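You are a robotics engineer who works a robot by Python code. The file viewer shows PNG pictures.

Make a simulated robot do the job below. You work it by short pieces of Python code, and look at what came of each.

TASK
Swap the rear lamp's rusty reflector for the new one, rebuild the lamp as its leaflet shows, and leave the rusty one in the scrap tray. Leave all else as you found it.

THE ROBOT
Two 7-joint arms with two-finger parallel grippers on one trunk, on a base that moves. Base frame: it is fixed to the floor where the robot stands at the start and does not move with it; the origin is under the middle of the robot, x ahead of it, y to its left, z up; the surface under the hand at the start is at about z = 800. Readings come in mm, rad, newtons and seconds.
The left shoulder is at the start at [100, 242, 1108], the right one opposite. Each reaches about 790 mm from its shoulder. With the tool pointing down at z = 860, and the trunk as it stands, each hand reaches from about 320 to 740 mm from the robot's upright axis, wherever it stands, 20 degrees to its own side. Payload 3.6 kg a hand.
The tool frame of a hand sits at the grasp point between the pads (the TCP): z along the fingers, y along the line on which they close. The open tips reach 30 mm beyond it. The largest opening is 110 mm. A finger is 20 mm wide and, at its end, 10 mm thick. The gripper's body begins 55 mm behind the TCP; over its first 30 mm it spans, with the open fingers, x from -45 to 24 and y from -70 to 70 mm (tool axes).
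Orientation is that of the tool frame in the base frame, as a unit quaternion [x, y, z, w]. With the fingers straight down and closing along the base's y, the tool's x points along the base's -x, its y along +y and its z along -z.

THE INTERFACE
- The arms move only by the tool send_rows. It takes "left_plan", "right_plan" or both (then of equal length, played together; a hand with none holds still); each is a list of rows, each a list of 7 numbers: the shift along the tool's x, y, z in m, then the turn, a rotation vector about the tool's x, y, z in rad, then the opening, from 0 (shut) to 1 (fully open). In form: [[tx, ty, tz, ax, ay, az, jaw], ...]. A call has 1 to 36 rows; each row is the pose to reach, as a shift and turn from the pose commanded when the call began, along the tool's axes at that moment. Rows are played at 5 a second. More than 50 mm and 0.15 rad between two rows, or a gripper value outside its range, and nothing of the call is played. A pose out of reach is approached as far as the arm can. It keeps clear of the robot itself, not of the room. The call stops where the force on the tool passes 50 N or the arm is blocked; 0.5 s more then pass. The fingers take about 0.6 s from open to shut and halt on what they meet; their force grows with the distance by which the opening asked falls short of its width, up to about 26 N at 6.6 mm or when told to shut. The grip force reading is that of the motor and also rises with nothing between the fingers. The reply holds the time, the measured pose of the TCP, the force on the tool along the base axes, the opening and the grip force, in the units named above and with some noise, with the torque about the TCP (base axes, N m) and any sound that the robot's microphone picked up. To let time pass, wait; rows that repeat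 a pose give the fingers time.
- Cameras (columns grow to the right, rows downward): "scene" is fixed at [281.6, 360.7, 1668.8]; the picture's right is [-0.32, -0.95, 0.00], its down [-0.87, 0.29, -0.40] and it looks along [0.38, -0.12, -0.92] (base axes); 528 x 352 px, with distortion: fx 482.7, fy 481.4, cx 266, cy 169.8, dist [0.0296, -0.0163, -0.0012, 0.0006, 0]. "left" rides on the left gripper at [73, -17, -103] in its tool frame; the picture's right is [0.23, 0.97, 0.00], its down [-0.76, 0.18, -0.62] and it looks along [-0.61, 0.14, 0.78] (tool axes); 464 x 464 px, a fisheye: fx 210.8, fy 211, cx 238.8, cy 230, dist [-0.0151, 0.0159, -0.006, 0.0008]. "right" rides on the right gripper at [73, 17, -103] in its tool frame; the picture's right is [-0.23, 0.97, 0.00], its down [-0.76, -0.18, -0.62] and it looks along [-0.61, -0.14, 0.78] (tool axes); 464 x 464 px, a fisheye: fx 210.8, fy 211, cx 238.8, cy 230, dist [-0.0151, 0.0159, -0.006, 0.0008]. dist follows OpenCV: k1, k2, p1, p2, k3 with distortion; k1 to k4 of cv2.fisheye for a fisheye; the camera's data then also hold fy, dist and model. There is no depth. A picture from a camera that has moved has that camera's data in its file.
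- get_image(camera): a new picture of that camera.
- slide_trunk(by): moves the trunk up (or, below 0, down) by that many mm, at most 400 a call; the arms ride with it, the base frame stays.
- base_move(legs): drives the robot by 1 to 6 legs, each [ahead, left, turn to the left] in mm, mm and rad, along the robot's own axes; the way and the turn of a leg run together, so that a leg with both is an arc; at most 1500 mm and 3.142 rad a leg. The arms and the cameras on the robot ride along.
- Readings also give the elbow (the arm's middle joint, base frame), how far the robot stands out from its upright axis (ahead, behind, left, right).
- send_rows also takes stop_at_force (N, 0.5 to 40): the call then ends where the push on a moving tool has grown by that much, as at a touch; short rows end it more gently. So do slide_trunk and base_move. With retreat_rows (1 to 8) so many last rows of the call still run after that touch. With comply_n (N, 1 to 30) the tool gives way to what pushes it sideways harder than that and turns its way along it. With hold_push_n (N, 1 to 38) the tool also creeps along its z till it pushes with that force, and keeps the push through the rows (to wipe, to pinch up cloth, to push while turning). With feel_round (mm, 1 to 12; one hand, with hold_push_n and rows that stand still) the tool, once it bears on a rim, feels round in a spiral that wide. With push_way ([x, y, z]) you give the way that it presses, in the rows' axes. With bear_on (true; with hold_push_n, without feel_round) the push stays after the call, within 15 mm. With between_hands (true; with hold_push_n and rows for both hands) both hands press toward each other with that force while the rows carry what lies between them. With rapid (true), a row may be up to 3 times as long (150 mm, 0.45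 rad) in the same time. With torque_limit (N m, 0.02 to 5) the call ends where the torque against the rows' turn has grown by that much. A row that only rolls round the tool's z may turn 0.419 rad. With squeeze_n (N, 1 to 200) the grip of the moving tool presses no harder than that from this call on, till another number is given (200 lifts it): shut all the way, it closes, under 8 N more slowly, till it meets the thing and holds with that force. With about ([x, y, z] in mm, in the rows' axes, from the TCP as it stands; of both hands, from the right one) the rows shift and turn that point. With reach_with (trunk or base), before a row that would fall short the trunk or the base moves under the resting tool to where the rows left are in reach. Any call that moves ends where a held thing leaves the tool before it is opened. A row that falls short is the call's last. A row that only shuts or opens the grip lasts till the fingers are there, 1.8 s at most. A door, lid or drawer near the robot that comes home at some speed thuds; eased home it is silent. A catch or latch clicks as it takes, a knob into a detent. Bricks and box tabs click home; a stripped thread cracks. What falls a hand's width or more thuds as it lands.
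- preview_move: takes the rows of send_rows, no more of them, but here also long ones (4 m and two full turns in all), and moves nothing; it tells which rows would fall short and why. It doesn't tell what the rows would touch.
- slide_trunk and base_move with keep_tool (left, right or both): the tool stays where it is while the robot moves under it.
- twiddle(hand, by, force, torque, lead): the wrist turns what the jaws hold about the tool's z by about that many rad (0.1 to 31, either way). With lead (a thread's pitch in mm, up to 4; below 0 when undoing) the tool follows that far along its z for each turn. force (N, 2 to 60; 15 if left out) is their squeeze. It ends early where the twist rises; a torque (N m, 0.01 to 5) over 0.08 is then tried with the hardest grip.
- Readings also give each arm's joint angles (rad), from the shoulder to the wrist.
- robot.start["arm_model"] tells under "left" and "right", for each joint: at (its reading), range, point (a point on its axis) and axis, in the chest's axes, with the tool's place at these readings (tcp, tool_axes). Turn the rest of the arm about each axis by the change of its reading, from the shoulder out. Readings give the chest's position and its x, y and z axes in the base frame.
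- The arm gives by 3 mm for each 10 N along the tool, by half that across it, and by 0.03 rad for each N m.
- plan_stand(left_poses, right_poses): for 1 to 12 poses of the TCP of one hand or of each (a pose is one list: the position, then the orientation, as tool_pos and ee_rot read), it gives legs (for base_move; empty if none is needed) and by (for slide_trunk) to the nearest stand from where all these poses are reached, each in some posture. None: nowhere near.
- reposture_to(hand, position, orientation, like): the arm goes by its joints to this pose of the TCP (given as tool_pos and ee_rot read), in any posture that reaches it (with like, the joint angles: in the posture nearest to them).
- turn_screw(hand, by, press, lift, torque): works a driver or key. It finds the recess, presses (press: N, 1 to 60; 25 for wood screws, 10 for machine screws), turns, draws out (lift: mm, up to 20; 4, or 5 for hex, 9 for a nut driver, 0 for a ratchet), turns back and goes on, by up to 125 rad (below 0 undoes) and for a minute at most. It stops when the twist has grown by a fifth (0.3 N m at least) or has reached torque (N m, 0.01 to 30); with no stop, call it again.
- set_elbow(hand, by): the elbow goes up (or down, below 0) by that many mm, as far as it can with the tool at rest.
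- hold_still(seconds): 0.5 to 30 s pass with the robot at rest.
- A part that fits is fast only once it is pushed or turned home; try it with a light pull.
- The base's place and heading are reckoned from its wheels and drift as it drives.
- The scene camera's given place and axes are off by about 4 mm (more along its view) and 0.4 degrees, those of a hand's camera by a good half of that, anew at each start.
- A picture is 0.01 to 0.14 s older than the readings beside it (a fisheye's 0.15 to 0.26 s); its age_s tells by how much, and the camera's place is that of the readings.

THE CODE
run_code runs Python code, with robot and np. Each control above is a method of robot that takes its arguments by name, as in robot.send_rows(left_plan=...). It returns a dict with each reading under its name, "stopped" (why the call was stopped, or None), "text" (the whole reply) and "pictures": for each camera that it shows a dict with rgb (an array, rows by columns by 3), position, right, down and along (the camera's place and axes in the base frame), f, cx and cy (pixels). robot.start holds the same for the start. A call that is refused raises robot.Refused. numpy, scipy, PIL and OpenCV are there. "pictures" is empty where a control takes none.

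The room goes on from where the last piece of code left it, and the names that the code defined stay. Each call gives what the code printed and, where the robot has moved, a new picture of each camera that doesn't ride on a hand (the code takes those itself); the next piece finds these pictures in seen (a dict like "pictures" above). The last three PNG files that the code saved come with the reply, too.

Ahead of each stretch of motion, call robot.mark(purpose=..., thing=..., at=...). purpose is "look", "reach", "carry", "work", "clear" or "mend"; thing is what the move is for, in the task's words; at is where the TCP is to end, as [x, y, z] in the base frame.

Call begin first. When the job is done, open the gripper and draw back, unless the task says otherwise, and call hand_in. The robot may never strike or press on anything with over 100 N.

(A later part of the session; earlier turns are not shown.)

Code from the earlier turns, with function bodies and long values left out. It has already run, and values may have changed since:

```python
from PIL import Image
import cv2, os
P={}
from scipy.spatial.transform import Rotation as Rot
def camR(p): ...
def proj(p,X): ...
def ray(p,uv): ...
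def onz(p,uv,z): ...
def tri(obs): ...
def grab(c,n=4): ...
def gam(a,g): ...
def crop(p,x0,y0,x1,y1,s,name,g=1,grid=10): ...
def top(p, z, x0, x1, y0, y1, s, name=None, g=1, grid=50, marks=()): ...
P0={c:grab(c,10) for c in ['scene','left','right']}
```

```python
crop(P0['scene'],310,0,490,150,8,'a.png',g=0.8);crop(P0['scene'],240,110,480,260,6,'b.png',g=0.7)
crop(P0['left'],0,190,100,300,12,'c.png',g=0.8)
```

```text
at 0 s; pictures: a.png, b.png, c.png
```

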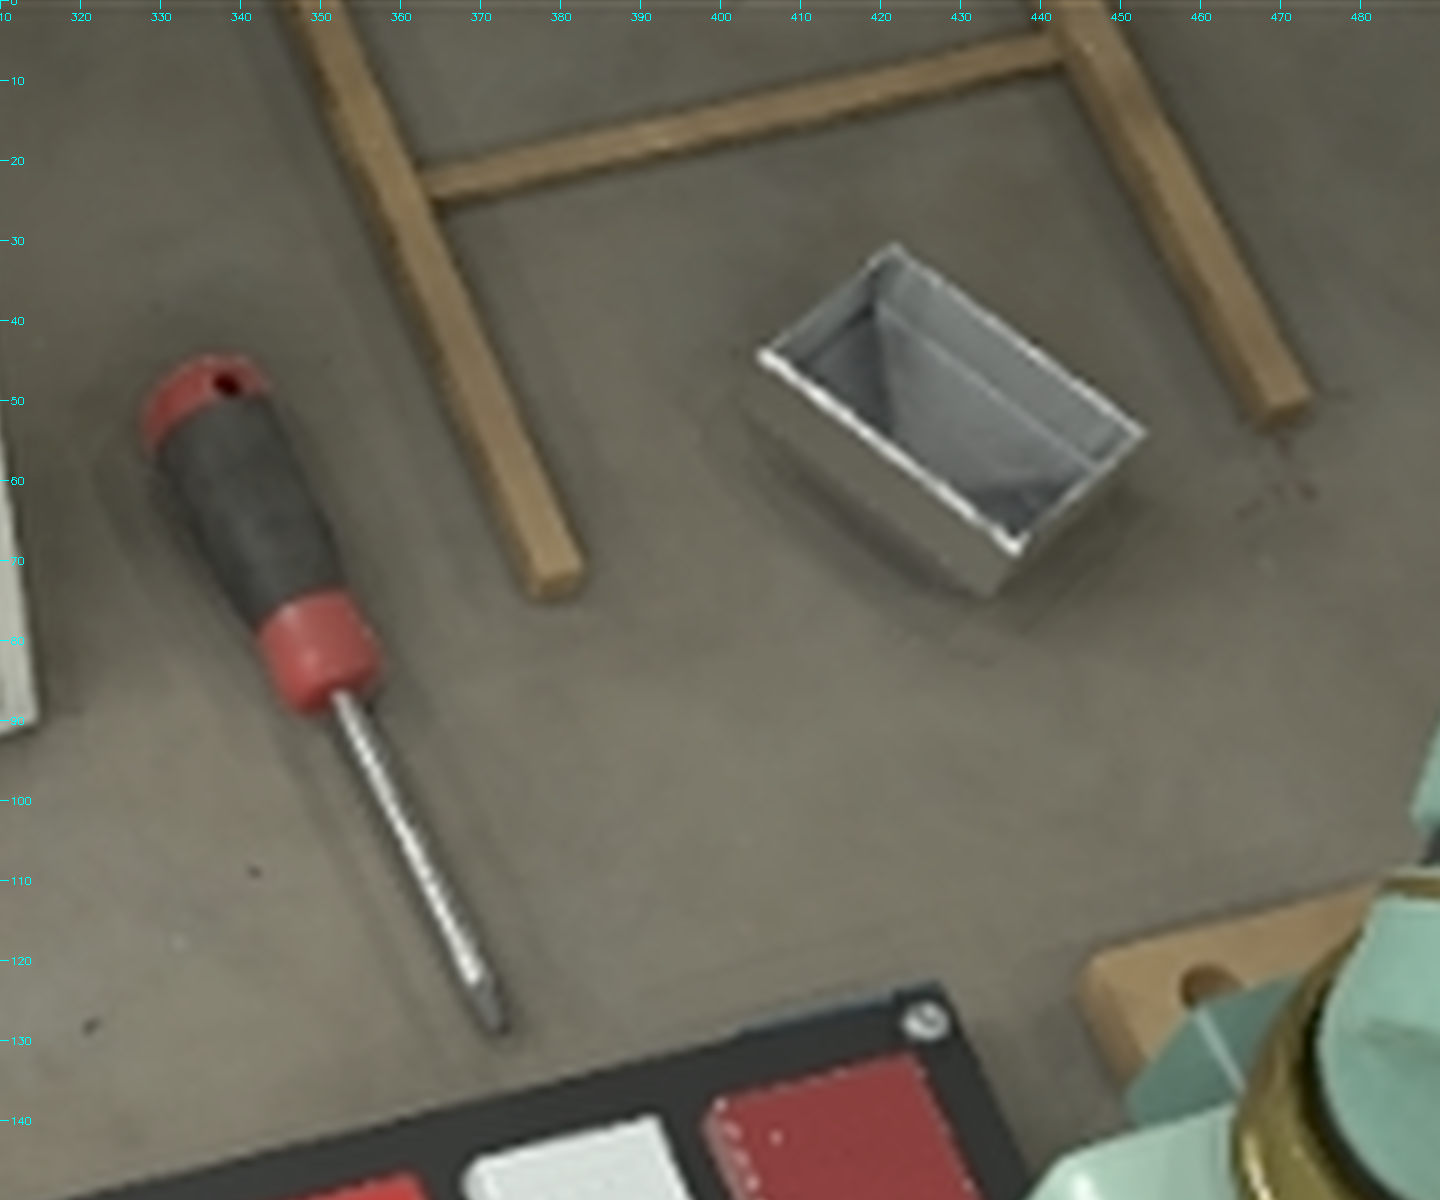

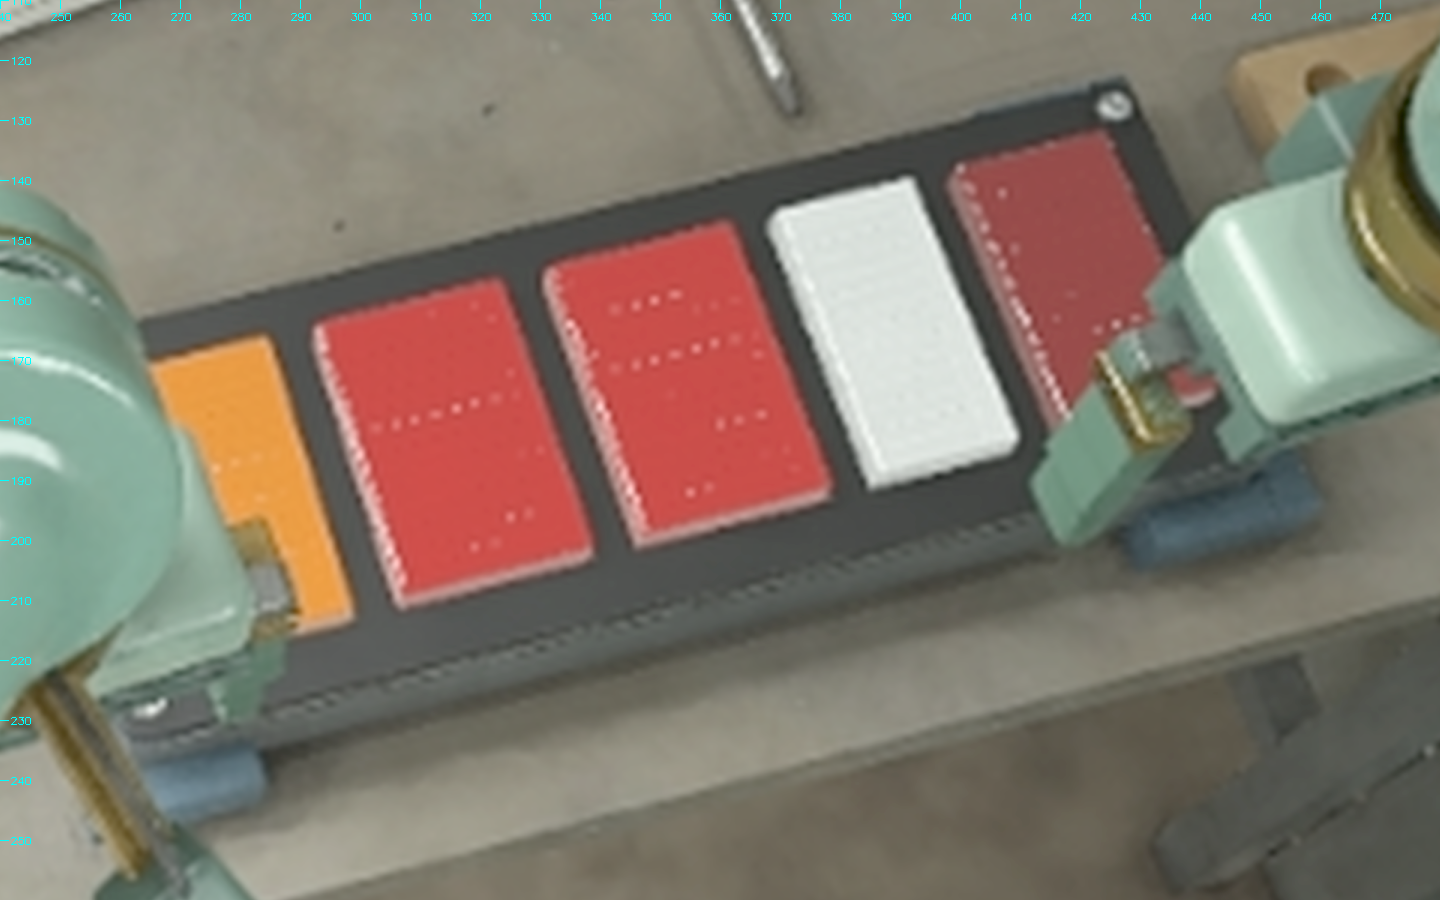

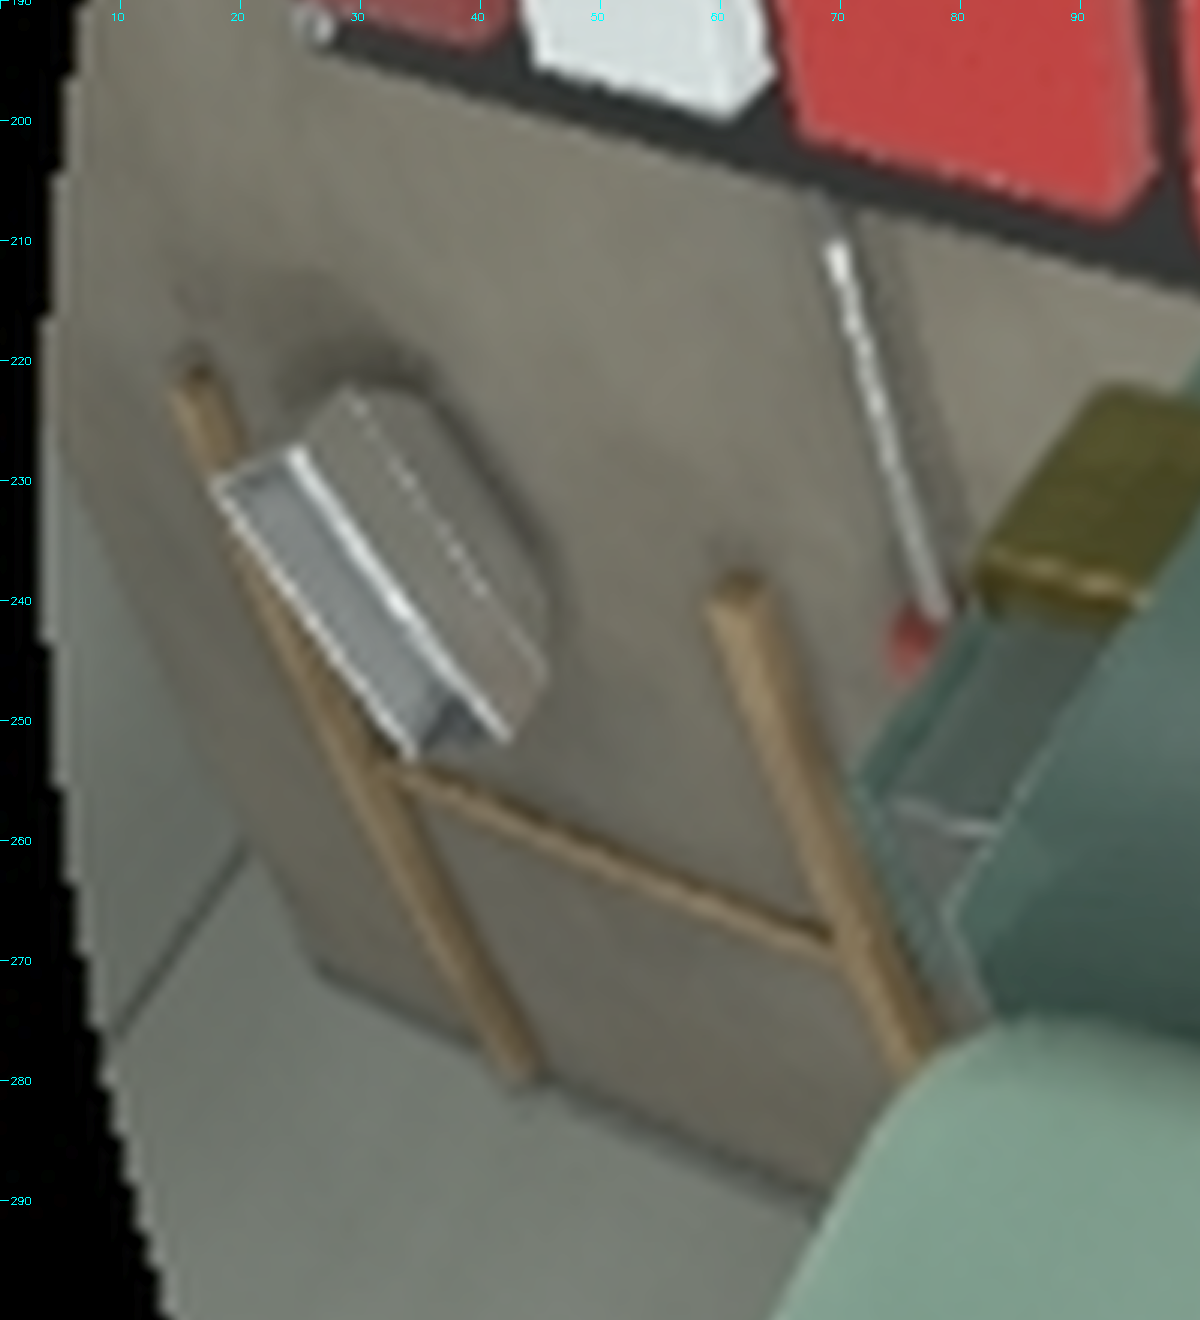

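```python
S,L,R_=P0['scene'],P0['left'],P0['right']
print('FR',tri([(R_,(222.8,252.8)),(S,(425.6,127.5)),(L,(26.2,192.3))]))
print('FR rl',tri([(R_,(222.8,252.8)),(L,(26.2,192.3))]))
print('NL',tri([(R_,(432,167)),(L,(193,166.5)),(S,(255,227.7))]))
print('NL rl',tri([(R_,(432,167)),(L,(193,166.5))]))
print('FL',tri([(R_,(415.8,224.7)),(L,(180.7,231.5))]))
print('white far-left top',tri([(R_,(301.5,241)),(L,(60.5,199.5)),(S,(369,145.5))]))
print('white far-right top',tri([(R_,(272,245)),(L,(44.5,195.5)),(S,(392,139.5))]))
for n,a,b in [('r1',(405,44.3),(42.3,251.5)),('r2',(437,68.7),(24.6,227.6)),('r3',(453,54),(17.8,230.5)),('r4',(421.7,30.6),(34.3,253))]:
    print(n,tri([(S,a),(L,b)]))
print('rail1 end',tri([(S,(379.5,71)),(L,(61.3,239.5))]))
print('rail2 end',tri([(S,(471,50)),(L,(16.2,222.5))]))
print('shaft base',tri([(S,(352.5,87)),(L,(78.5,241.5))]))
print('tip',tri([(S,(372,129)),(L,(68.3,206.5))]))
print('hole',tri([(S,(461,123.3)),(R_,(175,245))]))
print('speck',onz(S,(321.3,128.2),800))
print('tray far right corner',tri([(R_,(428.5,230)),(L,(223,250))]))
for z in [800]:
    print(onz(R_,(100.2,227.8),z+12),onz(R_,(114.7,224.9),z+12),onz(R_,(131.1,221.3),z+12))
```

```text
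FR (array([601.7, -71. , 847.7]), [[0.2, -0.7], [1.6, 1.4], [0.5, 2.1]])
FR rl (array([598.1, -70.4, 849.5]), [[-0.1, -1.5], [-0.3, 1.1]])
NL (array([511.2, 292.9, 847.7]), [[-0.1, 1.6], [7.1, 4.6], [6.4, 2.1]])
NL rl (array([504.2, 283.9, 854.6]), [[-0.0, -0.3], [-0.1, 0.3]])
FL (array([612.8, 276.3, 856.7]), [[-0.2, -1.6], [-0.5, 1.8]])
white far-left top (array([595.8,  50.9, 858. ]), [[-0.2, -0.6], [0.8, 2.8], [1.6, 1.7]])
white far-right top (array([593.6,   6. , 857.9]), [[-0.4, -0.3], [0.6, 2.6], [1.2, 1.9]])
r1 (array([ 802. , -126.6,  832. ]), [[2.2, 1.4], [1.2, 1.6]])
r2 (array([ 723.7, -160.1,  834.4]), [[1.7, 1.4], [0.8, 1.5]])
r3 (array([ 745.4, -207.9,  834.5]), [[1.9, 1.6], [0.9, 1.7]])
r4 (array([ 822.2, -174.5,  833.3]), [[2.3, 1.5], [1.1, 1.6]])
rail1 end (array([780.6, -69.5, 790.2]), [[2.4, 1.5], [1.3, 1.8]])
rail2 end (array([ 765.3, -278. ,  793. ]), [[1.9, 1.7], [0.8, 1.6]])
shaft base (array([759. ,   4.9, 797.5]), [[1.9, 0.9], [1.2, 1.3]])
tip (array([651.9,   9. , 802. ]), [[1.2, 0.9], [0.6, 1.2]])
hole (array([ 612.8, -172.5,  794.3]), [[1.1, -0.5], [1.0, -0.5]])
speck [689.73215276 106.48189322 800.        ]
tray far right corner (array([655.5, 348.1, 837.8]), [[-0.2, -2.1], [-0.7, 2.4]])
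[ 525.659884   -303.19154033  812.        ] [ 528.10512628 -263.47915014  812.        ] [ 529.69461306 -223.26166     812.        ]
at 0 s; pictures: none, as the robot has not moved
```

```python
print('wall foot',onz(R_,(163,112),0),onz(R_,(142,18),0),onz(S,(463,272),0),onz(S,(490,345),0), onz(L,(111,75),0), onz(L,(119,30),0))
print('trestle feet',onz(R_,(178,125),0),onz(L,(273,118),0),onz(R_,(340,101),0))
print('table corner',onz(R_,(59,183),800),onz(R_,(108,265),800), onz(L,(27,271),800))
print('base front',onz(R_,(200,55),100),onz(R_,(200,55),200),onz(R_,(200,55),300))
for z in [845,850]:
    print(z,'NR',onz(R_,(203.7,189),z),'FR',onz(R_,(222.8,252.8),z),'NL',onz(L,(193,166.5),z),'FL',onz(L,(180.7,231.5),z))
top(R_,846,440,680,-130,320,3.3,'a.png',g=0.7);top(L,846,440,680,-130,320,3.3,'b.png',g=0.7);top(S,846,440,680,-130,320,3.3,'c.png',g=0.7)
r=robot.preview_move(right_plan=[[-0.32,0.02,0.16,0,0,0,1]]); print(r)
r=robot.plan_stand(right_poses=[[775,8,830,0,1,0,0],[773,-168,840,0,1,0,0],[530,-300,850,0,1,0,0]]); print(r)
```

```text
wall foot [ 384.81130645 -393.05827107    0.        ] [-170.20717094 -350.93567717    0.        ] [ 388.11684617 -386.95632578    0.        ] [ 149.54651837 -357.9073869     0.        ] [ 384.32370987 -381.7259197     0.        ] [ 121.39455198 -375.858509      0.        ]
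trestle feet [ 479.4634365  -338.71105684    0.        ] [506.29566229 519.36906401   0.        ] [509.89016416 512.52690802   0.        ]
table corner [ 410.10605332 -356.22643541  800.        ] [ 634.43672996 -374.63701694  800.        ] [1016.20909229 -383.73868639  800.        ]
base front [ 179.09060633 -117.51594606  100.        ] [ 199.48562905 -104.93053614  200.        ] [219.88065177 -92.34512622 300.        ]
845 NR [490.21175485 -65.75517864 845.        ] FR [605.5832841  -72.61234202 845.        ] NL [507.78478252 282.58205893 845.        ] FL [619.18141334 274.85574597 845.        ]
850 NR [487.90975662 -64.24943618 850.        ] FR [600.87369971 -70.9635035  850.        ] NL [505.65416608 283.28476369 850.        ] FL [614.8343896  275.71217761 850.        ]
{'stopped': None, 'text': 'right hand would fall short: row 1 (row 1: joint 7 at its end (1 is at the shoulder); short by 143.0 mm and 0.0 rad; no clear posture reaches the last pose from here; it does with the base 200.0 mm ahead and 0.0 to the left; with reach_with the robot looks for a place from which the rows are in reach)', 'right hand would fall short': 'row 1 (row 1: joint 7 at its end (1 is at the shoulder); short by 143.0 mm and 0.0 rad; no clear posture reaches the last pose from here; it does with the base 200.0 mm ahead and 0.0 to the left; with reach_with the robot looks for a place from which the rows are in reach)', 'pictures': {}}
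{'stopped': None, 'text': 'legs: [[225.0, 150.0, 0.0]]\nby: 0.0', 'legs': [[225.0, 150.0, 0.0]], 'by': 0.0, 'pictures': {}}
at 0 s; pictures: scene, a.png, b.png, c.png
```

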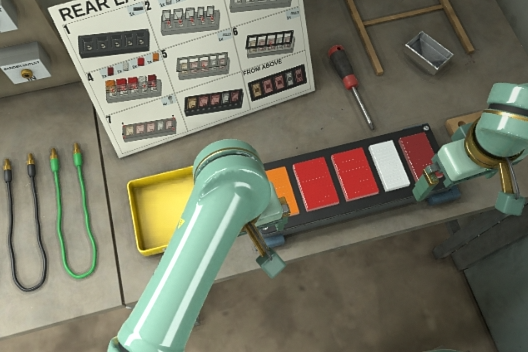

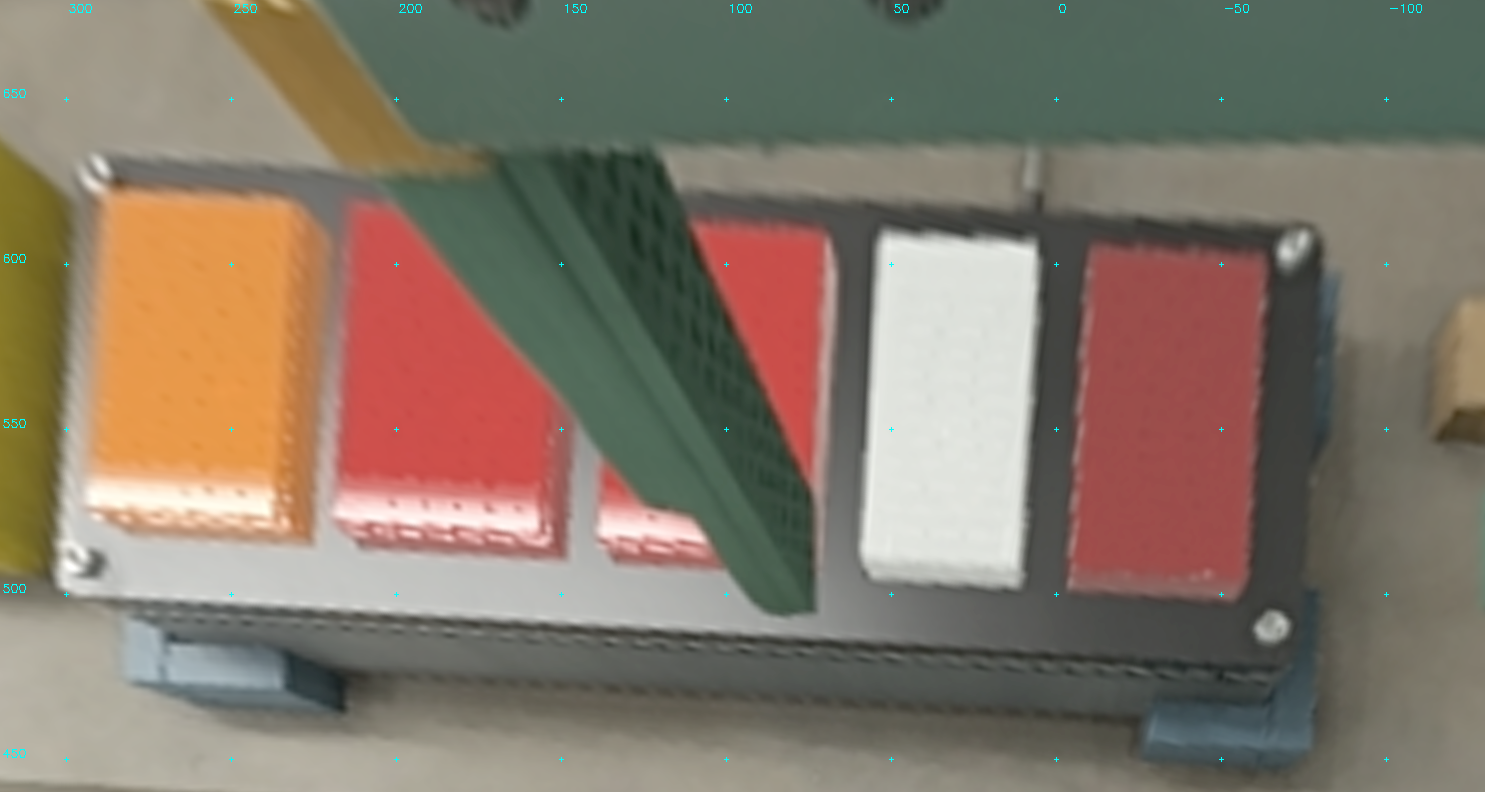

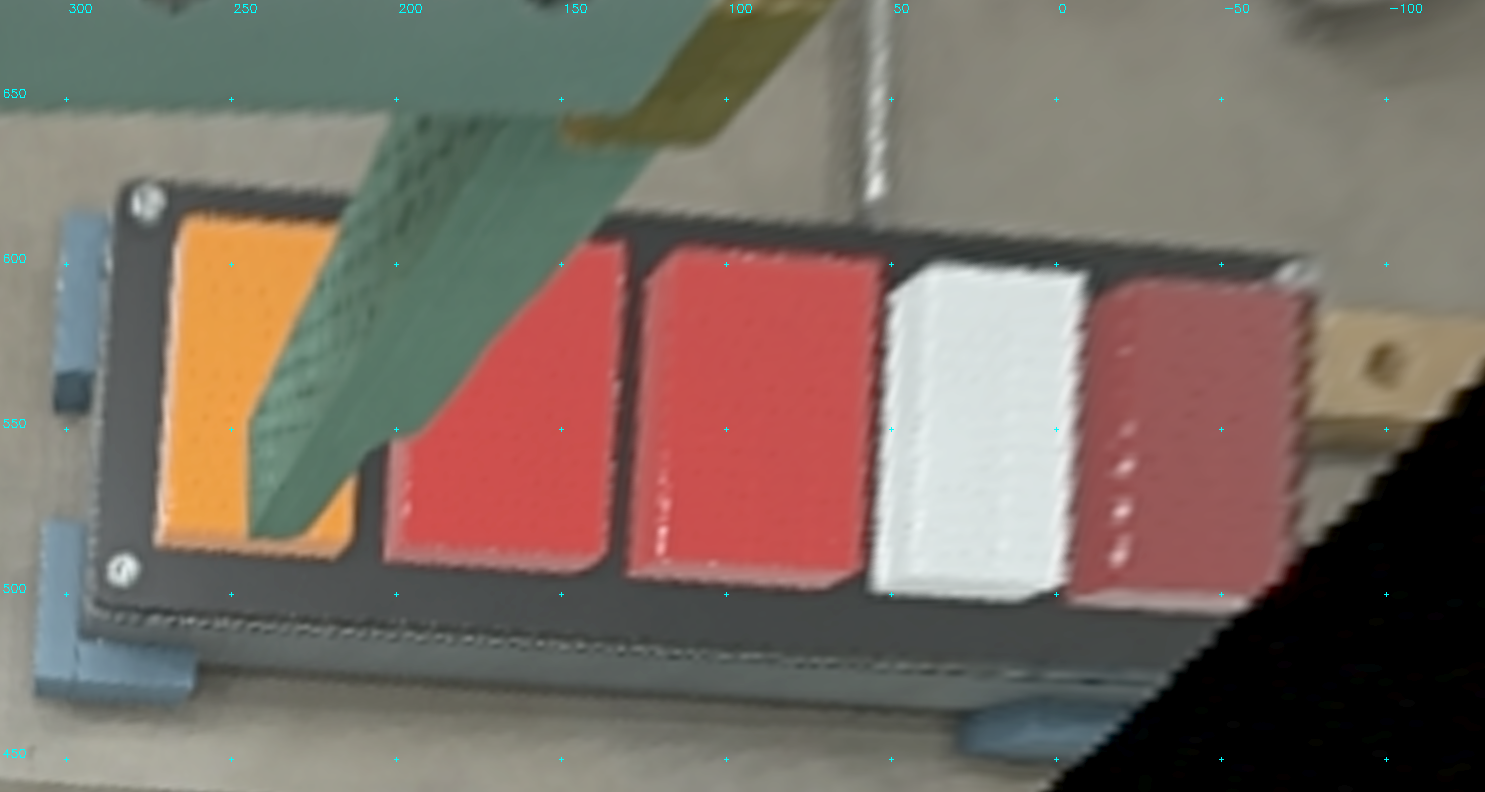

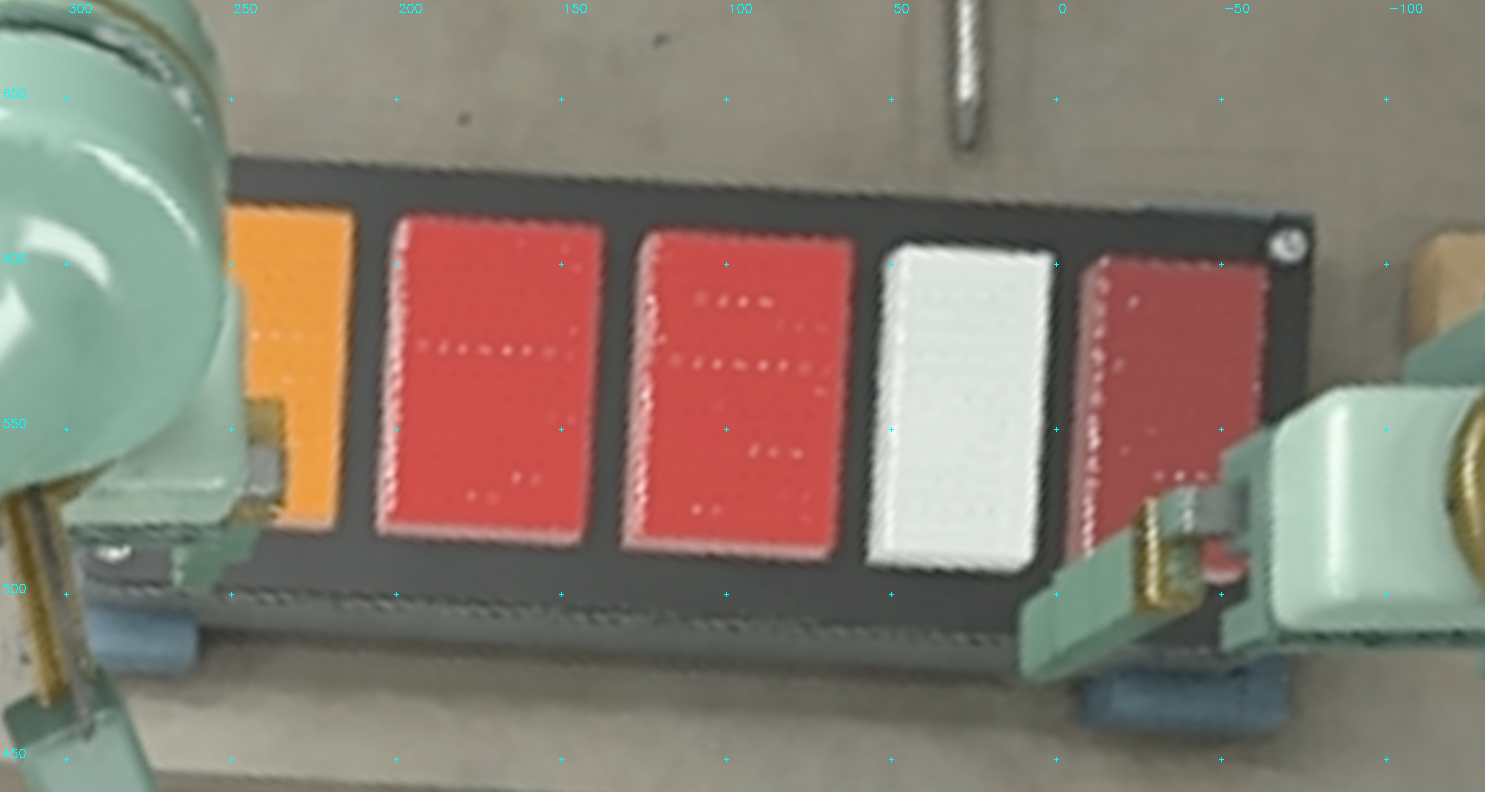

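```python
from scipy.optimize import least_squares
AM=robot.start['arm_model']
ST=dict(robot.start)
def fk_chest(h,q):
    m=AM[h]; Rm=np.eye(3); t=np.zeros(3); pts=[]
    for i in range(7):
        a=np.array(m['axis'][i]); a/=np.linalg.norm(a); p=np.array(m['point'][i])
        pts.append(Rm@p+t)
        Ri=Rot.from_rotvec(a*(q[i]-m['at'][i])).as_matrix()
        t=Rm@(p-Ri@p)+t; Rm=Rm@Ri
    TA=np.array(m['tool_axes'])
    return Rm@np.array(m['tcp'])+t, Rm@TA_fix(TA), np.array(pts)
def TA_fix(TA): return TA
def chest(st=None):
    st=st or ST
    return np.array(st['chest position']),np.array(st['chest axes']).T
def fk(h,q,ch=None):
    c,C=ch or chest(); p,Rm,pts=fk_chest(h,q); return c+C@p,C@Rm,c+pts@C.T
for h in ['left','right']:
    p,Rm,pts=fk(h,ST[h+'_joint angles']); print(p.round(1),Rm.round(3),pts.round(0))
def ik(h,p,Rm,q0,ch=None,w=0.01):
    rng=np.array(AM[h]['range']); q0=np.clip(q0,rng[:,0]+1e-3,rng[:,1]-1e-3)
    def f(q):
        a,B,_=fk(h,q,ch); return np.r_[(a-p)/100,Rot.from_matrix(B@Rm.T).as_rotvec()*2,w*(q-q0)]
    s=least_squares(f,q0,bounds=(rng[:,0],rng[:,1]))
    return s.x,np.linalg.norm(s.fun[:3])*100,np.linalg.norm(s.fun[3:6])/2
DOWN=Rot.from_quat([0,1,0,0]).as_matrix()
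def ori(yaw=0,pitch=0,roll=0):
    # degrees; yaw about base z, pitch>0 : fingers point forward
    return Rot.from_euler('z',yaw,degrees=True).as_matrix()@Rot.from_euler('y',-pitch,degrees=True).as_matrix()@Rot.from_euler('x',roll,degrees=True).as_matrix()@DOWN
def track(h,poses,q0,ch=None,n=6):
    q=np.array(q0); p0,R0,_=fk(h,q,ch)
    for p,Rm in poses:
        rv=Rot.from_matrix(Rm@R0.T).as_rotvec()
        for s in np.linspace(0,1,n+1)[1:]:
            q,e,er=ik(h,p0+s*(np.array(p)-p0),Rot.from_rotvec(rv*s).as_matrix()@R0,q,ch)
        p0,R0=np.array(p,float),Rm
        print(h,p,'err',round(e,1),round(er,3),'q',q.round(2),'elbow',fk(h,q,ch)[2][3].round(0))
    return q
c,C=chest()
for b in [(100,100),(150,110)]:
    ch=(c+np.array([b[0],b[1],0]),C); print(b)
    track('right',[([775,8,830],ori(0,0)),([775,8,830],ori(0,20)),([773,-168,840],ori(30,0)),([530,-300,850],ori(0)),([490,-65,880],ori(0)),([505,283,880],ori(0))],ST['right_joint angles'],ch)
    track('left',[([505,283,1050],ori(0)),([615,275,1050],ori(0)),([600,-70,1050],ori(0)),([490,-65,1050],ori(0))],ST['left_joint angles'],ch)
```

```text
[473.3 334.  994.4] [[-0.9    0.    -0.435]
 [ 0.     1.    -0.001]
 [ 0.435 -0.001 -0.9  ]] [[  99.  173. 1107.]
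 [  99.  241. 1107.]
 [ 139.  326. 1104.]
 [ 258.  511. 1106.]
 [ 341.  469. 1132.]
 [ 473.  334. 1184.]
 [ 473.  334. 1129.]]
[451.9 -11.3 980.9] [[-0.9   -0.    -0.436]
 [ 0.     1.    -0.001]
 [ 0.436 -0.001 -0.9  ]] [[  99. -174. 1107.]
 [  99. -242. 1107.]
 [ 187. -267. 1127.]
 [ 401. -296. 1174.]
 [ 436. -206. 1177.]
 [ 452.  -11. 1171.]
 [ 452.  -11. 1116.]]
(100, 100)
right [775, 8, 830] err 0.0 0.0 q [ 1.71  0.28 -1.78  1.22 -2.34  1.27 -2.4 ] elbow [ 505. -201. 1073.]
right [775, 8, 830] err 0.0 0.0 q [ 1.66  0.36 -1.84  1.46 -2.86  1.21 -1.96] elbow [ 498. -226. 1059.]
right [773, -168, 840] err 8.7 0.097 q [ 2.07  0.62 -2.39  1.42 -1.57  0.58 -3.  ] elbow [ 461. -307. 1158.]
right [530, -300, 850] err 0.0 0.0 q [ 2.41  1.63 -2.5   2.27 -2.46  1.21 -2.67] elbow [ 212. -455. 1087.]
right [490, -65, 880] err 8.4 0.032 q [ 2.13  0.68 -2.17  2.51 -2.6   1.52 -1.64] elbow [ 449. -319. 1176.]
right [505, 283, 880] err 0.0 0.0 q [ 1.85 -0.4  -1.79  1.48 -2.49  1.8  -1.77] elbow [ 475.    6. 1115.]
left [505, 283, 1050] err 0.0 0.0 q [ 1.98  0.89 -1.26  2.46  2.32 -2.2   2.32] elbow [ 413.  565. 1156.]
left [615, 275, 1050] err 0.0 0.0 q [ 1.82  0.75 -1.2   2.07  2.11 -2.22  2.02] elbow [ 446.  533. 1123.]
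left [600, -70, 1050] err 0.0 0.0 q [ 1.96 -0.34 -1.36  1.18  1.96 -2.16  2.21] elbow [ 479.  211. 1161.]
left [490, -65, 1050] err 0.0 0.0 q [ 2.12 -0.31 -1.44  1.55  2.2  -2.16  2.6 ] elbow [ 471.  217. 1202.]
(150, 110)
right [775, 8, 830] err 0.0 0.0 q [ 1.73  0.4  -1.82  1.51 -2.44  1.33 -2.23] elbow [ 546. -229. 1081.]
right [775, 8, 830] err 0.0 0.0 q [ 1.86  0.38 -2.13  1.71 -2.86  1.22 -1.65] elbow [ 549. -224. 1110.]
right [773, -168, 840] err 3.0 0.035 q [ 2.16  0.72 -2.48  1.6  -1.57  0.55 -3.  ] elbow [ 488. -324. 1174.]
right [530, -300, 850] err 0.0 0.0 q [ 2.31  1.88 -2.35  2.4  -2.53  1.33 -2.85] elbow [ 193. -436. 1052.]
right [490, -65, 880] err 37.0 0.156 q [ 2.15  0.59 -2.18  2.51 -2.46  1.52 -1.6 ] elbow [ 510. -287. 1187.]
right [505, 283, 880] err 0.0 0.0 q [ 1.77 -0.4  -1.73  1.63 -2.67  2.   -1.74] elbow [ 525.   16. 1095.]
left [505, 283, 1050] err 12.8 0.06 q [ 2.28  0.84 -1.48  2.51  2.4  -2.    2.34] elbow [ 451.  564. 1216.]
left [615, 275, 1050] err 0.0 0.0 q [ 2.12  0.81 -1.51  2.24  2.13 -1.95  2.07] elbow [ 473.  556. 1185.]
left [600, -70, 1050] err 0.0 0.0 q [ 2.18 -0.34 -1.56  1.31  2.13 -1.94  2.28] elbow [ 513.  219. 1215.]
left [490, -65, 1050] err 0.0 0.0 q [ 2.35 -0.37 -1.53  1.6   2.29 -1.91  2.59] elbow [ 487.  211. 1257.]
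at 0 s; pictures: none, as the robot has not moved
```

```python
def TA_fix(TA):
    u,s,vt=np.linalg.svd(TA.T); return u@vt
print(fk('right',ST['right_joint angles'])[1].round(3))
for b in [(100,100),(140,110)]:
    ch=(c+np.array([b[0],b[1],0]),C); print(b)
    track('right',[([775,8,830],ori(0,0)),([775,8,830],ori(0,20)),([773,-168,840],ori(25,0))],ST['right_joint angles'],ch)
    track('right',[([530,-300,850],ori(-40)),([490,-65,880],ori(0)),([505,283,880],ori(40))],ST['right_joint angles'],ch)
    track('left',[([505,283,1050],ori(0)),([615,275,1050],ori(0)),([600,-70,1050],ori(0)),([490,-65,1050],ori(0))],ST['left_joint angles'],ch)
for pose in [[775,8,830,0,1,0,0],[773,-168,840,0,1,0,0],[530,-300,850,0,1,0,0]]:
    print(robot.plan_stand(right_poses=[pose])['text'],robot.plan_stand(left_poses=[pose])['text'])
```

```text
[[-1.    -0.     0.   ]
 [-0.     1.    -0.001]
 [-0.    -0.001 -1.   ]]
(100, 100)
right [775, 8, 830] err 5.4 0.036 q [ 1.79 -0.   -2.09  0.61 -1.58  1.48 -3.  ] elbow [ 511. -116. 1092.]
right [775, 8, 830] err 0.0 0.0 q [ 1.89  0.17 -2.13  1.11 -1.83  1.08 -2.43] elbow [ 511. -170. 1121.]
right [773, -168, 840] err 25.9 0.265 q [ 2.07  0.44 -2.41  1.28 -1.57  1.02 -3.  ] elbow [ 485. -258. 1164.]
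right [530, -300, 850] err 0.0 0.0 q [ 1.83  1.38 -1.84  2.01 -2.15  1.63 -2.29] elbow [ 286. -443. 1103.]
right [490, -65, 880] err 0.0 0.0 q [ 1.85  0.8  -1.77  2.29 -2.17  1.71 -2.17] elbow [ 437. -346. 1115.]
right [505, 283, 880] err 0.0 0.0 q [ 1.82 -0.37 -1.73  1.22 -2.01  1.71 -2.78] elbow [ 480.   -3. 1110.]
left [505, 283, 1050] err 0.0 0.0 q [ 2.03  0.83 -1.37  2.15  2.72 -2.25  2.18] elbow [ 424.  551. 1167.]
left [615, 275, 1050] err 0.0 0.0 q [ 1.95  0.64 -1.36  1.69  2.62 -2.36  1.97] elbow [ 462.  505. 1154.]
left [600, -70, 1050] err 5.7 0.027 q [ 2.12 -0.4  -1.57  0.76  2.56 -2.06  1.87] elbow [ 461.  192. 1194.]
left [490, -65, 1050] err 0.0 0.0 q [ 2.21 -0.29 -1.56  1.28  2.61 -1.93  2.2 ] elbow [ 465.  223. 1225.]
(140, 110)
right [775, 8, 830] err 0.0 0.0 q [ 1.73  0.19 -1.78  0.95 -1.97  1.61 -2.87] elbow [ 550. -164. 1081.]
right [775, 8, 830] err 0.0 0.0 q [ 1.72  0.36 -1.79  1.38 -2.3   1.37 -2.4 ] elbow [ 540. -215. 1080.]
right [773, -168, 840] err 19.3 0.205 q [ 2.13  0.51 -2.45  1.42 -1.57  1.02 -3.  ] elbow [ 513. -269. 1177.]
right [530, -300, 850] err 0.0 0.0 q [ 1.84  1.51 -1.85  2.13 -2.19  1.64 -2.31] elbow [ 285. -442. 1101.]
right [490, -65, 880] err 0.0 0.0 q [ 1.84  0.86 -1.77  2.44 -2.21  1.73 -2.09] elbow [ 464. -350. 1111.]
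right [505, 283, 880] err 0.0 0.0 q [ 1.82 -0.33 -1.71  1.41 -2.05  1.72 -2.62] elbow [ 525.   -3. 1110.]
left [505, 283, 1050] err 0.0 0.0 q [ 2.07  0.83 -1.36  2.28  2.76 -2.19  2.28] elbow [ 461.  562. 1176.]
left [615, 275, 1050] err 0.0 0.0 q [ 1.98  0.68 -1.37  1.86  2.65 -2.31  2.07] elbow [ 494.  526. 1160.]
left [600, -70, 1050] err 1.8 0.009 q [ 2.15 -0.4  -1.57  0.89  2.59 -2.04  1.99] elbow [ 498.  202. 1202.]
left [490, -65, 1050] err 0.0 0.0 q [ 2.25 -0.32 -1.54  1.36  2.62 -1.88  2.28] elbow [ 496.  224. 1234.]
legs: [[225.0, 150.0, 0.0]]
by: 0.0 legs: [[225.0, -75.0, 0.0]]
by: 0.0
legs: [[150.0, 75.0, 0.0]]
by: -100.0 legs: [[75.0, -75.0, 0.0], [0.0, 0.0, -0.524]]
by: -200.0
legs: []
by: 0.0 legs: [[225.0, -75.0, 0.0], [0.0, 0.0, -0.262]]
by: 0.0
at 0 s; pictures: scene
```

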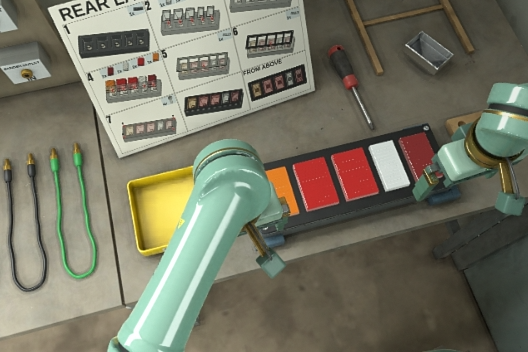

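```python
def swivel(h,p,Rm,q0,ch,n=25):
    rng=np.array(AM[h]['range']); out=[]
    for q3 in np.linspace(-2.5,-0.3,n):
        def f(x):
            q=np.r_[x[:2],q3,x[2:]]; a,B,_=fk(h,q,ch); return np.r_[(a-p)/100,Rot.from_matrix(B@Rm.T).as_rotvec()*2]
        x0=np.clip(np.r_[q0[:2],q0[3:]],np.delete(rng[:,0],2)+.01,np.delete(rng[:,1],2)-.01)
        s=least_squares(f,x0,bounds=(np.delete(rng[:,0],2),np.delete(rng[:,1],2)),max_nfev=60)
        if s.cost<1e-5:
            q=np.r_[s.x[:2],q3,s.x[2:]]; out.append((q,fk(h,q,ch)[2][3]))
    return out
import time
t=time.time()
for b in [(130,110,0),(130,150,0),(130,150,100)]:
    ch=(c+np.array(b),C); print(b)
    for h,p,o in [('right',[530,-303,850],ori(-40)),('right',[530,-223,850],ori(-40)),('right',[490,-65,880],ori(0)),('right',[615,275,880],ori(0)),('left',[600,-70,1050],ori(-20))]:
        s=swivel(h,np.array(p),o,ST[h+'_joint angles'],ch,12)
        print(h,p,[ (round(q[2],1),e.round(0).astype(int).tolist()) for q,e in s][::1])
print(time.time()-t)
```

```text
(130, 110, 0)
right [530, -303, 850] [(np.float64(-2.5), [289, -440, 1123]), (np.float64(-2.3), [286, -440, 1114]), (np.float64(-2.1), [285, -441, 1108]), (np.float64(-1.9), [283, -441, 1103]), (np.float64(-1.7), [282, -441, 1098]), (np.float64(-1.5), [281, -441, 1094]), (np.float64(-1.3), [280, -441, 1090]), (np.float64(-1.1), [279, -441, 1085]), (np.float64(-0.9), [278, -441, 1079]), (np.float64(-0.7), [277, -440, 1071]), (np.float64(-0.5), [275, -439, 1059]), (np.float64(-0.3), [272, -435, 1038])]
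right [530, -223, 850] [(np.float64(-2.5), [351, -416, 1160]), (np.float64(-2.3), [344, -422, 1137]), (np.float64(-2.1), [339, -425, 1120]), (np.float64(-1.9), [336, -427, 1106]), (np.float64(-1.7), [332, -428, 1093]), (np.float64(-1.5), [330, -428, 1080]), (np.float64(-1.3), [327, -427, 1067]), (np.float64(-1.1), [324, -426, 1053]), (np.float64(-0.9), [321, -424, 1037]), (np.float64(-0.7), [318, -419, 1016]), (np.float64(-0.5), [315, -409, 987])]
right [490, -65, 880] [(np.float64(-2.5), [458, -273, 1268]), (np.float64(-2.3), [461, -311, 1219]), (np.float64(-2.1), [460, -333, 1175]), (np.float64(-1.9), [458, -345, 1135]), (np.float64(-1.7), [454, -351, 1099]), (np.float64(-1.5), [449, -352, 1063]), (np.float64(-1.3), [443, -347, 1027]), (np.float64(-1.1), [435, -338, 989])]
right [615, 275, 880] [(np.float64(-1.9), [506, 13, 1128]), (np.float64(-1.7), [510, 7, 1099]), (np.float64(-1.5), [508, 6, 1070]), (np.float64(-1.3), [500, 11, 1042])]
left [600, -70, 1050] []
(130, 150, 0)
right [530, -303, 850] [(np.float64(-2.5), [267, -403, 1108]), (np.float64(-2.3), [266, -403, 1105]), (np.float64(-2.1), [266, -404, 1103]), (np.float64(-1.9), [266, -404, 1101]), (np.float64(-1.7), [265, -404, 1100]), (np.float64(-1.5), [265, -404, 1099]), (np.float64(-1.3), [265, -404, 1097]), (np.float64(-1.1), [264, -404, 1096]), (np.float64(-0.9), [264, -403, 1094]), (np.float64(-0.7), [263, -403, 1091]), (np.float64(-0.5), [263, -403, 1087]), (np.float64(-0.3), [261, -403, 1079])]
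right [530, -223, 850] [(np.float64(-2.5), [317, -391, 1140]), (np.float64(-2.3), [312, -394, 1125]), (np.float64(-2.1), [309, -395, 1114]), (np.float64(-1.9), [307, -396, 1104]), (np.float64(-1.7), [305, -396, 1096]), (np.float64(-1.5), [303, -396, 1088]), (np.float64(-1.3), [301, -396, 1079]), (np.float64(-1.1), [299, -396, 1070]), (np.float64(-0.9), [298, -394, 1059]), (np.float64(-0.7), [295, -392, 1045]), (np.float64(-0.5), [293, -388, 1025]), (np.float64(-0.3), [290, -378, 993])]
right [490, -65, 880] [(np.float64(-2.5), [431, -293, 1239]), (np.float64(-2.3), [428, -318, 1196]), (np.float64(-2.1), [424, -332, 1159]), (np.float64(-1.9), [420, -340, 1128]), (np.float64(-1.7), [417, -344, 1099]), (np.float64(-1.5), [413, -344, 1071]), (np.float64(-1.3), [408, -341, 1043]), (np.float64(-1.1), [403, -335, 1012]), (np.float64(-0.9), [397, -323, 978])]
right [615, 275, 880] [(np.float64(-2.3), [494, 47, 1201]), (np.float64(-2.1), [512, 25, 1173]), (np.float64(-1.9), [524, 9, 1140]), (np.float64(-1.7), [529, 1, 1103]), (np.float64(-1.5), [526, 0, 1065]), (np.float64(-1.3), [516, 6, 1029])]
left [600, -70, 1050] []
(130, 150, 100)
right [530, -303, 850] [(np.float64(-2.5), [314, -394, 1210]), (np.float64(-2.3), [306, -396, 1199]), (np.float64(-2.1), [301, -397, 1190]), (np.float64(-1.9), [297, -397, 1183]), (np.float64(-1.7), [293, -398, 1177]), (np.float64(-1.5), [290, -398, 1171]), (np.float64(-1.3), [286, -398, 1165]), (np.float64(-1.1), [283, -397, 1158]), (np.float64(-0.9), [279, -396, 1149]), (np.float64(-0.7), [274, -395, 1138]), (np.float64(-0.5), [267, -392, 1123]), (np.float64(-0.3), [258, -385, 1098])]
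right [530, -223, 850] [(np.float64(-2.5), [362, -376, 1219]), (np.float64(-2.3), [350, -382, 1201]), (np.float64(-2.1), [340, -385, 1187]), (np.float64(-1.9), [332, -386, 1174]), (np.float64(-1.7), [326, -387, 1163]), (np.float64(-1.5), [320, -387, 1152]), (np.float64(-1.3), [313, -387, 1140]), (np.float64(-1.1), [307, -385, 1128]), (np.float64(-0.9), [300, -383, 1113]), (np.float64(-0.7), [292, -378, 1095]), (np.float64(-0.5), [282, -369, 1070]), (np.float64(-0.3), [270, -351, 1034])]
right [490, -65, 880] [(np.float64(-2.5), [472, -283, 1259]), (np.float64(-2.3), [455, -309, 1221]), (np.float64(-2.1), [439, -324, 1188]), (np.float64(-1.9), [425, -333, 1159]), (np.float64(-1.7), [411, -336, 1133]), (np.float64(-1.5), [398, -337, 1107]), (np.float64(-1.3), [384, -334, 1081]), (np.float64(-1.1), [369, -327, 1054])]
right [615, 275, 880] [(np.float64(-2.3), [509, 48, 1216]), (np.float64(-2.1), [517, 30, 1189]), (np.float64(-1.9), [519, 17, 1159]), (np.float64(-1.7), [515, 10, 1128]), (np.float64(-1.5), [505, 9, 1097]), (np.float64(-1.3), [490, 14, 1069])]
left [600, -70, 1050] []
3.8755359649658203
at 0 s; pictures: none, as the robot has not moved
```

```python
def ik_sw(h,p,Rm,ang,q0,ch):
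    # ang: 0 = elbow straight down, 90 = out to its side
    rng=np.array(AM[h]['range']); sg=1 if h=='left' else -1
    def f(q):
        a,B,pts=fk(h,q,ch); s,e,w=pts[1],pts[3],pts[5]; n=(w-s)/np.linalg.norm(w-s)
        d=np.array([0,0,-1.]); d-=n*(d@n); d/=np.linalg.norm(d); o=np.cross(d,n)*(-sg)
        A=np.arctan2((e-s)@o,(e-s)@d)
        return np.r_[(a-p)/100,Rot.from_matrix(B@Rm.T).as_rotvec()*2,A-np.radians(ang)]
    s=least_squares(f,np.clip(q0,rng[:,0]+.01,rng[:,1]-.01),bounds=(rng[:,0],rng[:,1]),max_nfev=80)
    return s.x,s.cost<1e-5
def scan(h,p,o,ch,q0=None,angs=(100,85,70,55,40,25,10)):
    q=np.array(ST[h+'_joint angles']) if q0 is None else q0; out=[]
    for a in angs:
        q,ok=ik_sw(h,np.array(p,float),o,a,q,ch)
        if ok: out.append(f"{a}:{fk(h,q,ch)[2][3].round(0).astype(int).tolist()}")
    print(h,p,' '.join(out))
for b in [(130,110,0),(130,170,0),(100,110,120)]:
    ch=(c+np.array(b),C); print(b)
    for h,p,o in [('right',[530,-303,850],ori(-40)),('right',[530,-303,850],ori(-40,20)),('right',[530,-183,850],ori(-40)),('right',[490,-65,880],ori(0)),('right',[615,275,880],ori(0)),('right',[615,275,1050],ori(0)),('left',[600,-70,1050],ori(-20)),('left',[775,8,830],ori(0,20))]:
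        scan(h,p,o,ch)
```

```text
(130, 110, 0)
right [530, -303, 850] 100:[285, -441, 1111] 85:[274, -437, 1049] 70:[270, -419, 988]
right [530, -303, 850] 100:[269, -443, 1105]
right [530, -183, 850] 100:[369, -413, 1112] 85:[355, -413, 1047] 70:[343, -397, 983]
right [490, -65, 880] 100:[457, -346, 1131] 85:[449, -351, 1062] 70:[436, -339, 994]
right [615, 275, 880] 100:[510, 8, 1107] 85:[509, 6, 1078] 70:[503, 9, 1051]
right [615, 275, 1050] 
left [600, -70, 1050] 
left [775, 8, 830] 85:[500, 202, 1053] 70:[498, 203, 1043]
(130, 170, 0)
right [530, -303, 850] 
right [530, -303, 850] 100:[230, -386, 1105]
right [530, -183, 850] 100:[322, -372, 1112] 85:[309, -370, 1048] 70:[301, -352, 985]
right [490, -65, 880] 100:[401, -334, 1131] 85:[391, -337, 1061] 70:[381, -322, 993]
right [615, 275, 880] 100:[534, 1, 1114] 85:[533, -3, 1074] 70:[525, 2, 1036]
right [615, 275, 1050] 100:[518, 5, 1200] 85:[526, 10, 1165] 70:[527, 21, 1131]
left [600, -70, 1050] 
left [775, 8, 830] 
(100, 110, 120)
right [530, -303, 850] 100:[295, -423, 1160] 85:[271, -413, 1109] 70:[255, -391, 1059]
right [530, -303, 850] 100:[277, -426, 1152]
right [530, -183, 850] 100:[366, -389, 1160] 85:[336, -387, 1107] 70:[309, -370, 1055]
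right [490, -65, 880] 100:[438, -329, 1177] 85:[409, -339, 1119] 70:[377, -332, 1063]
right [615, 275, 880] 
right [615, 275, 1050] 
left [600, -70, 1050] 
left [775, 8, 830]
at 0 s; pictures: none, as the robot has not moved
```

```python
def allsol(h,p,o,a,ch,n=10,seed=0):
    rs=np.random.RandomState(seed); rng=np.array(AM[h]['range']); out=[]
    for i in range(n):
        q0=rs.uniform(rng[:,0],rng[:,1])*0.8; q0[:4]=[1.2+rs.randn()*.4,0.8,-1+rs.randn()*.5,1.9]
        q,ok=ik_sw(h,np.array(p,float),o,a,q0,ch)
        if ok and not any(np.abs(q-x).max()<0.05 for x in out): out.append(q)
    return out
ch=(c+np.array((130,110,0)),C)
for p,o in [([530,-303,850],ori(-40)),([530,-183,850],ori(-40)),([490,-65,880],ori(0))]:
    for a in [70,50,35,20]:
        for q in allsol('right',p,o,a,ch): print(p,a,q.round(2),fk('right',q,ch)[2][3].round(0))
```

```text
[530, -303, 850] 70 [ 0.32  1.17 -0.07  2.09 -2.71  2.24 -2.73] [ 270. -419.  988.]
[530, -303, 850] 70 [ 0.32  1.17 -0.07  2.09  2.04 -2.24  2.02] [ 270. -419.  988.]
[530, -183, 850] 70 [ 0.83  1.07 -0.7   2.25 -2.73  2.27 -2.31] [ 343. -397.  983.]
[530, -183, 850] 70 [ 0.83  1.07 -0.7   2.25  2.05 -2.27  2.47] [ 343. -397.  983.]
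[490, -65, 880] 70 [ 1.24  0.81 -1.12  2.4  -2.7   2.37 -2.55] [ 436. -339.  994.]
[490, -65, 880] 70 [ 1.24  0.81 -1.12  2.4   2.22 -2.37  2.37] [ 436. -339.  994.]
at 0 s; pictures: none, as the robot has not moved
```

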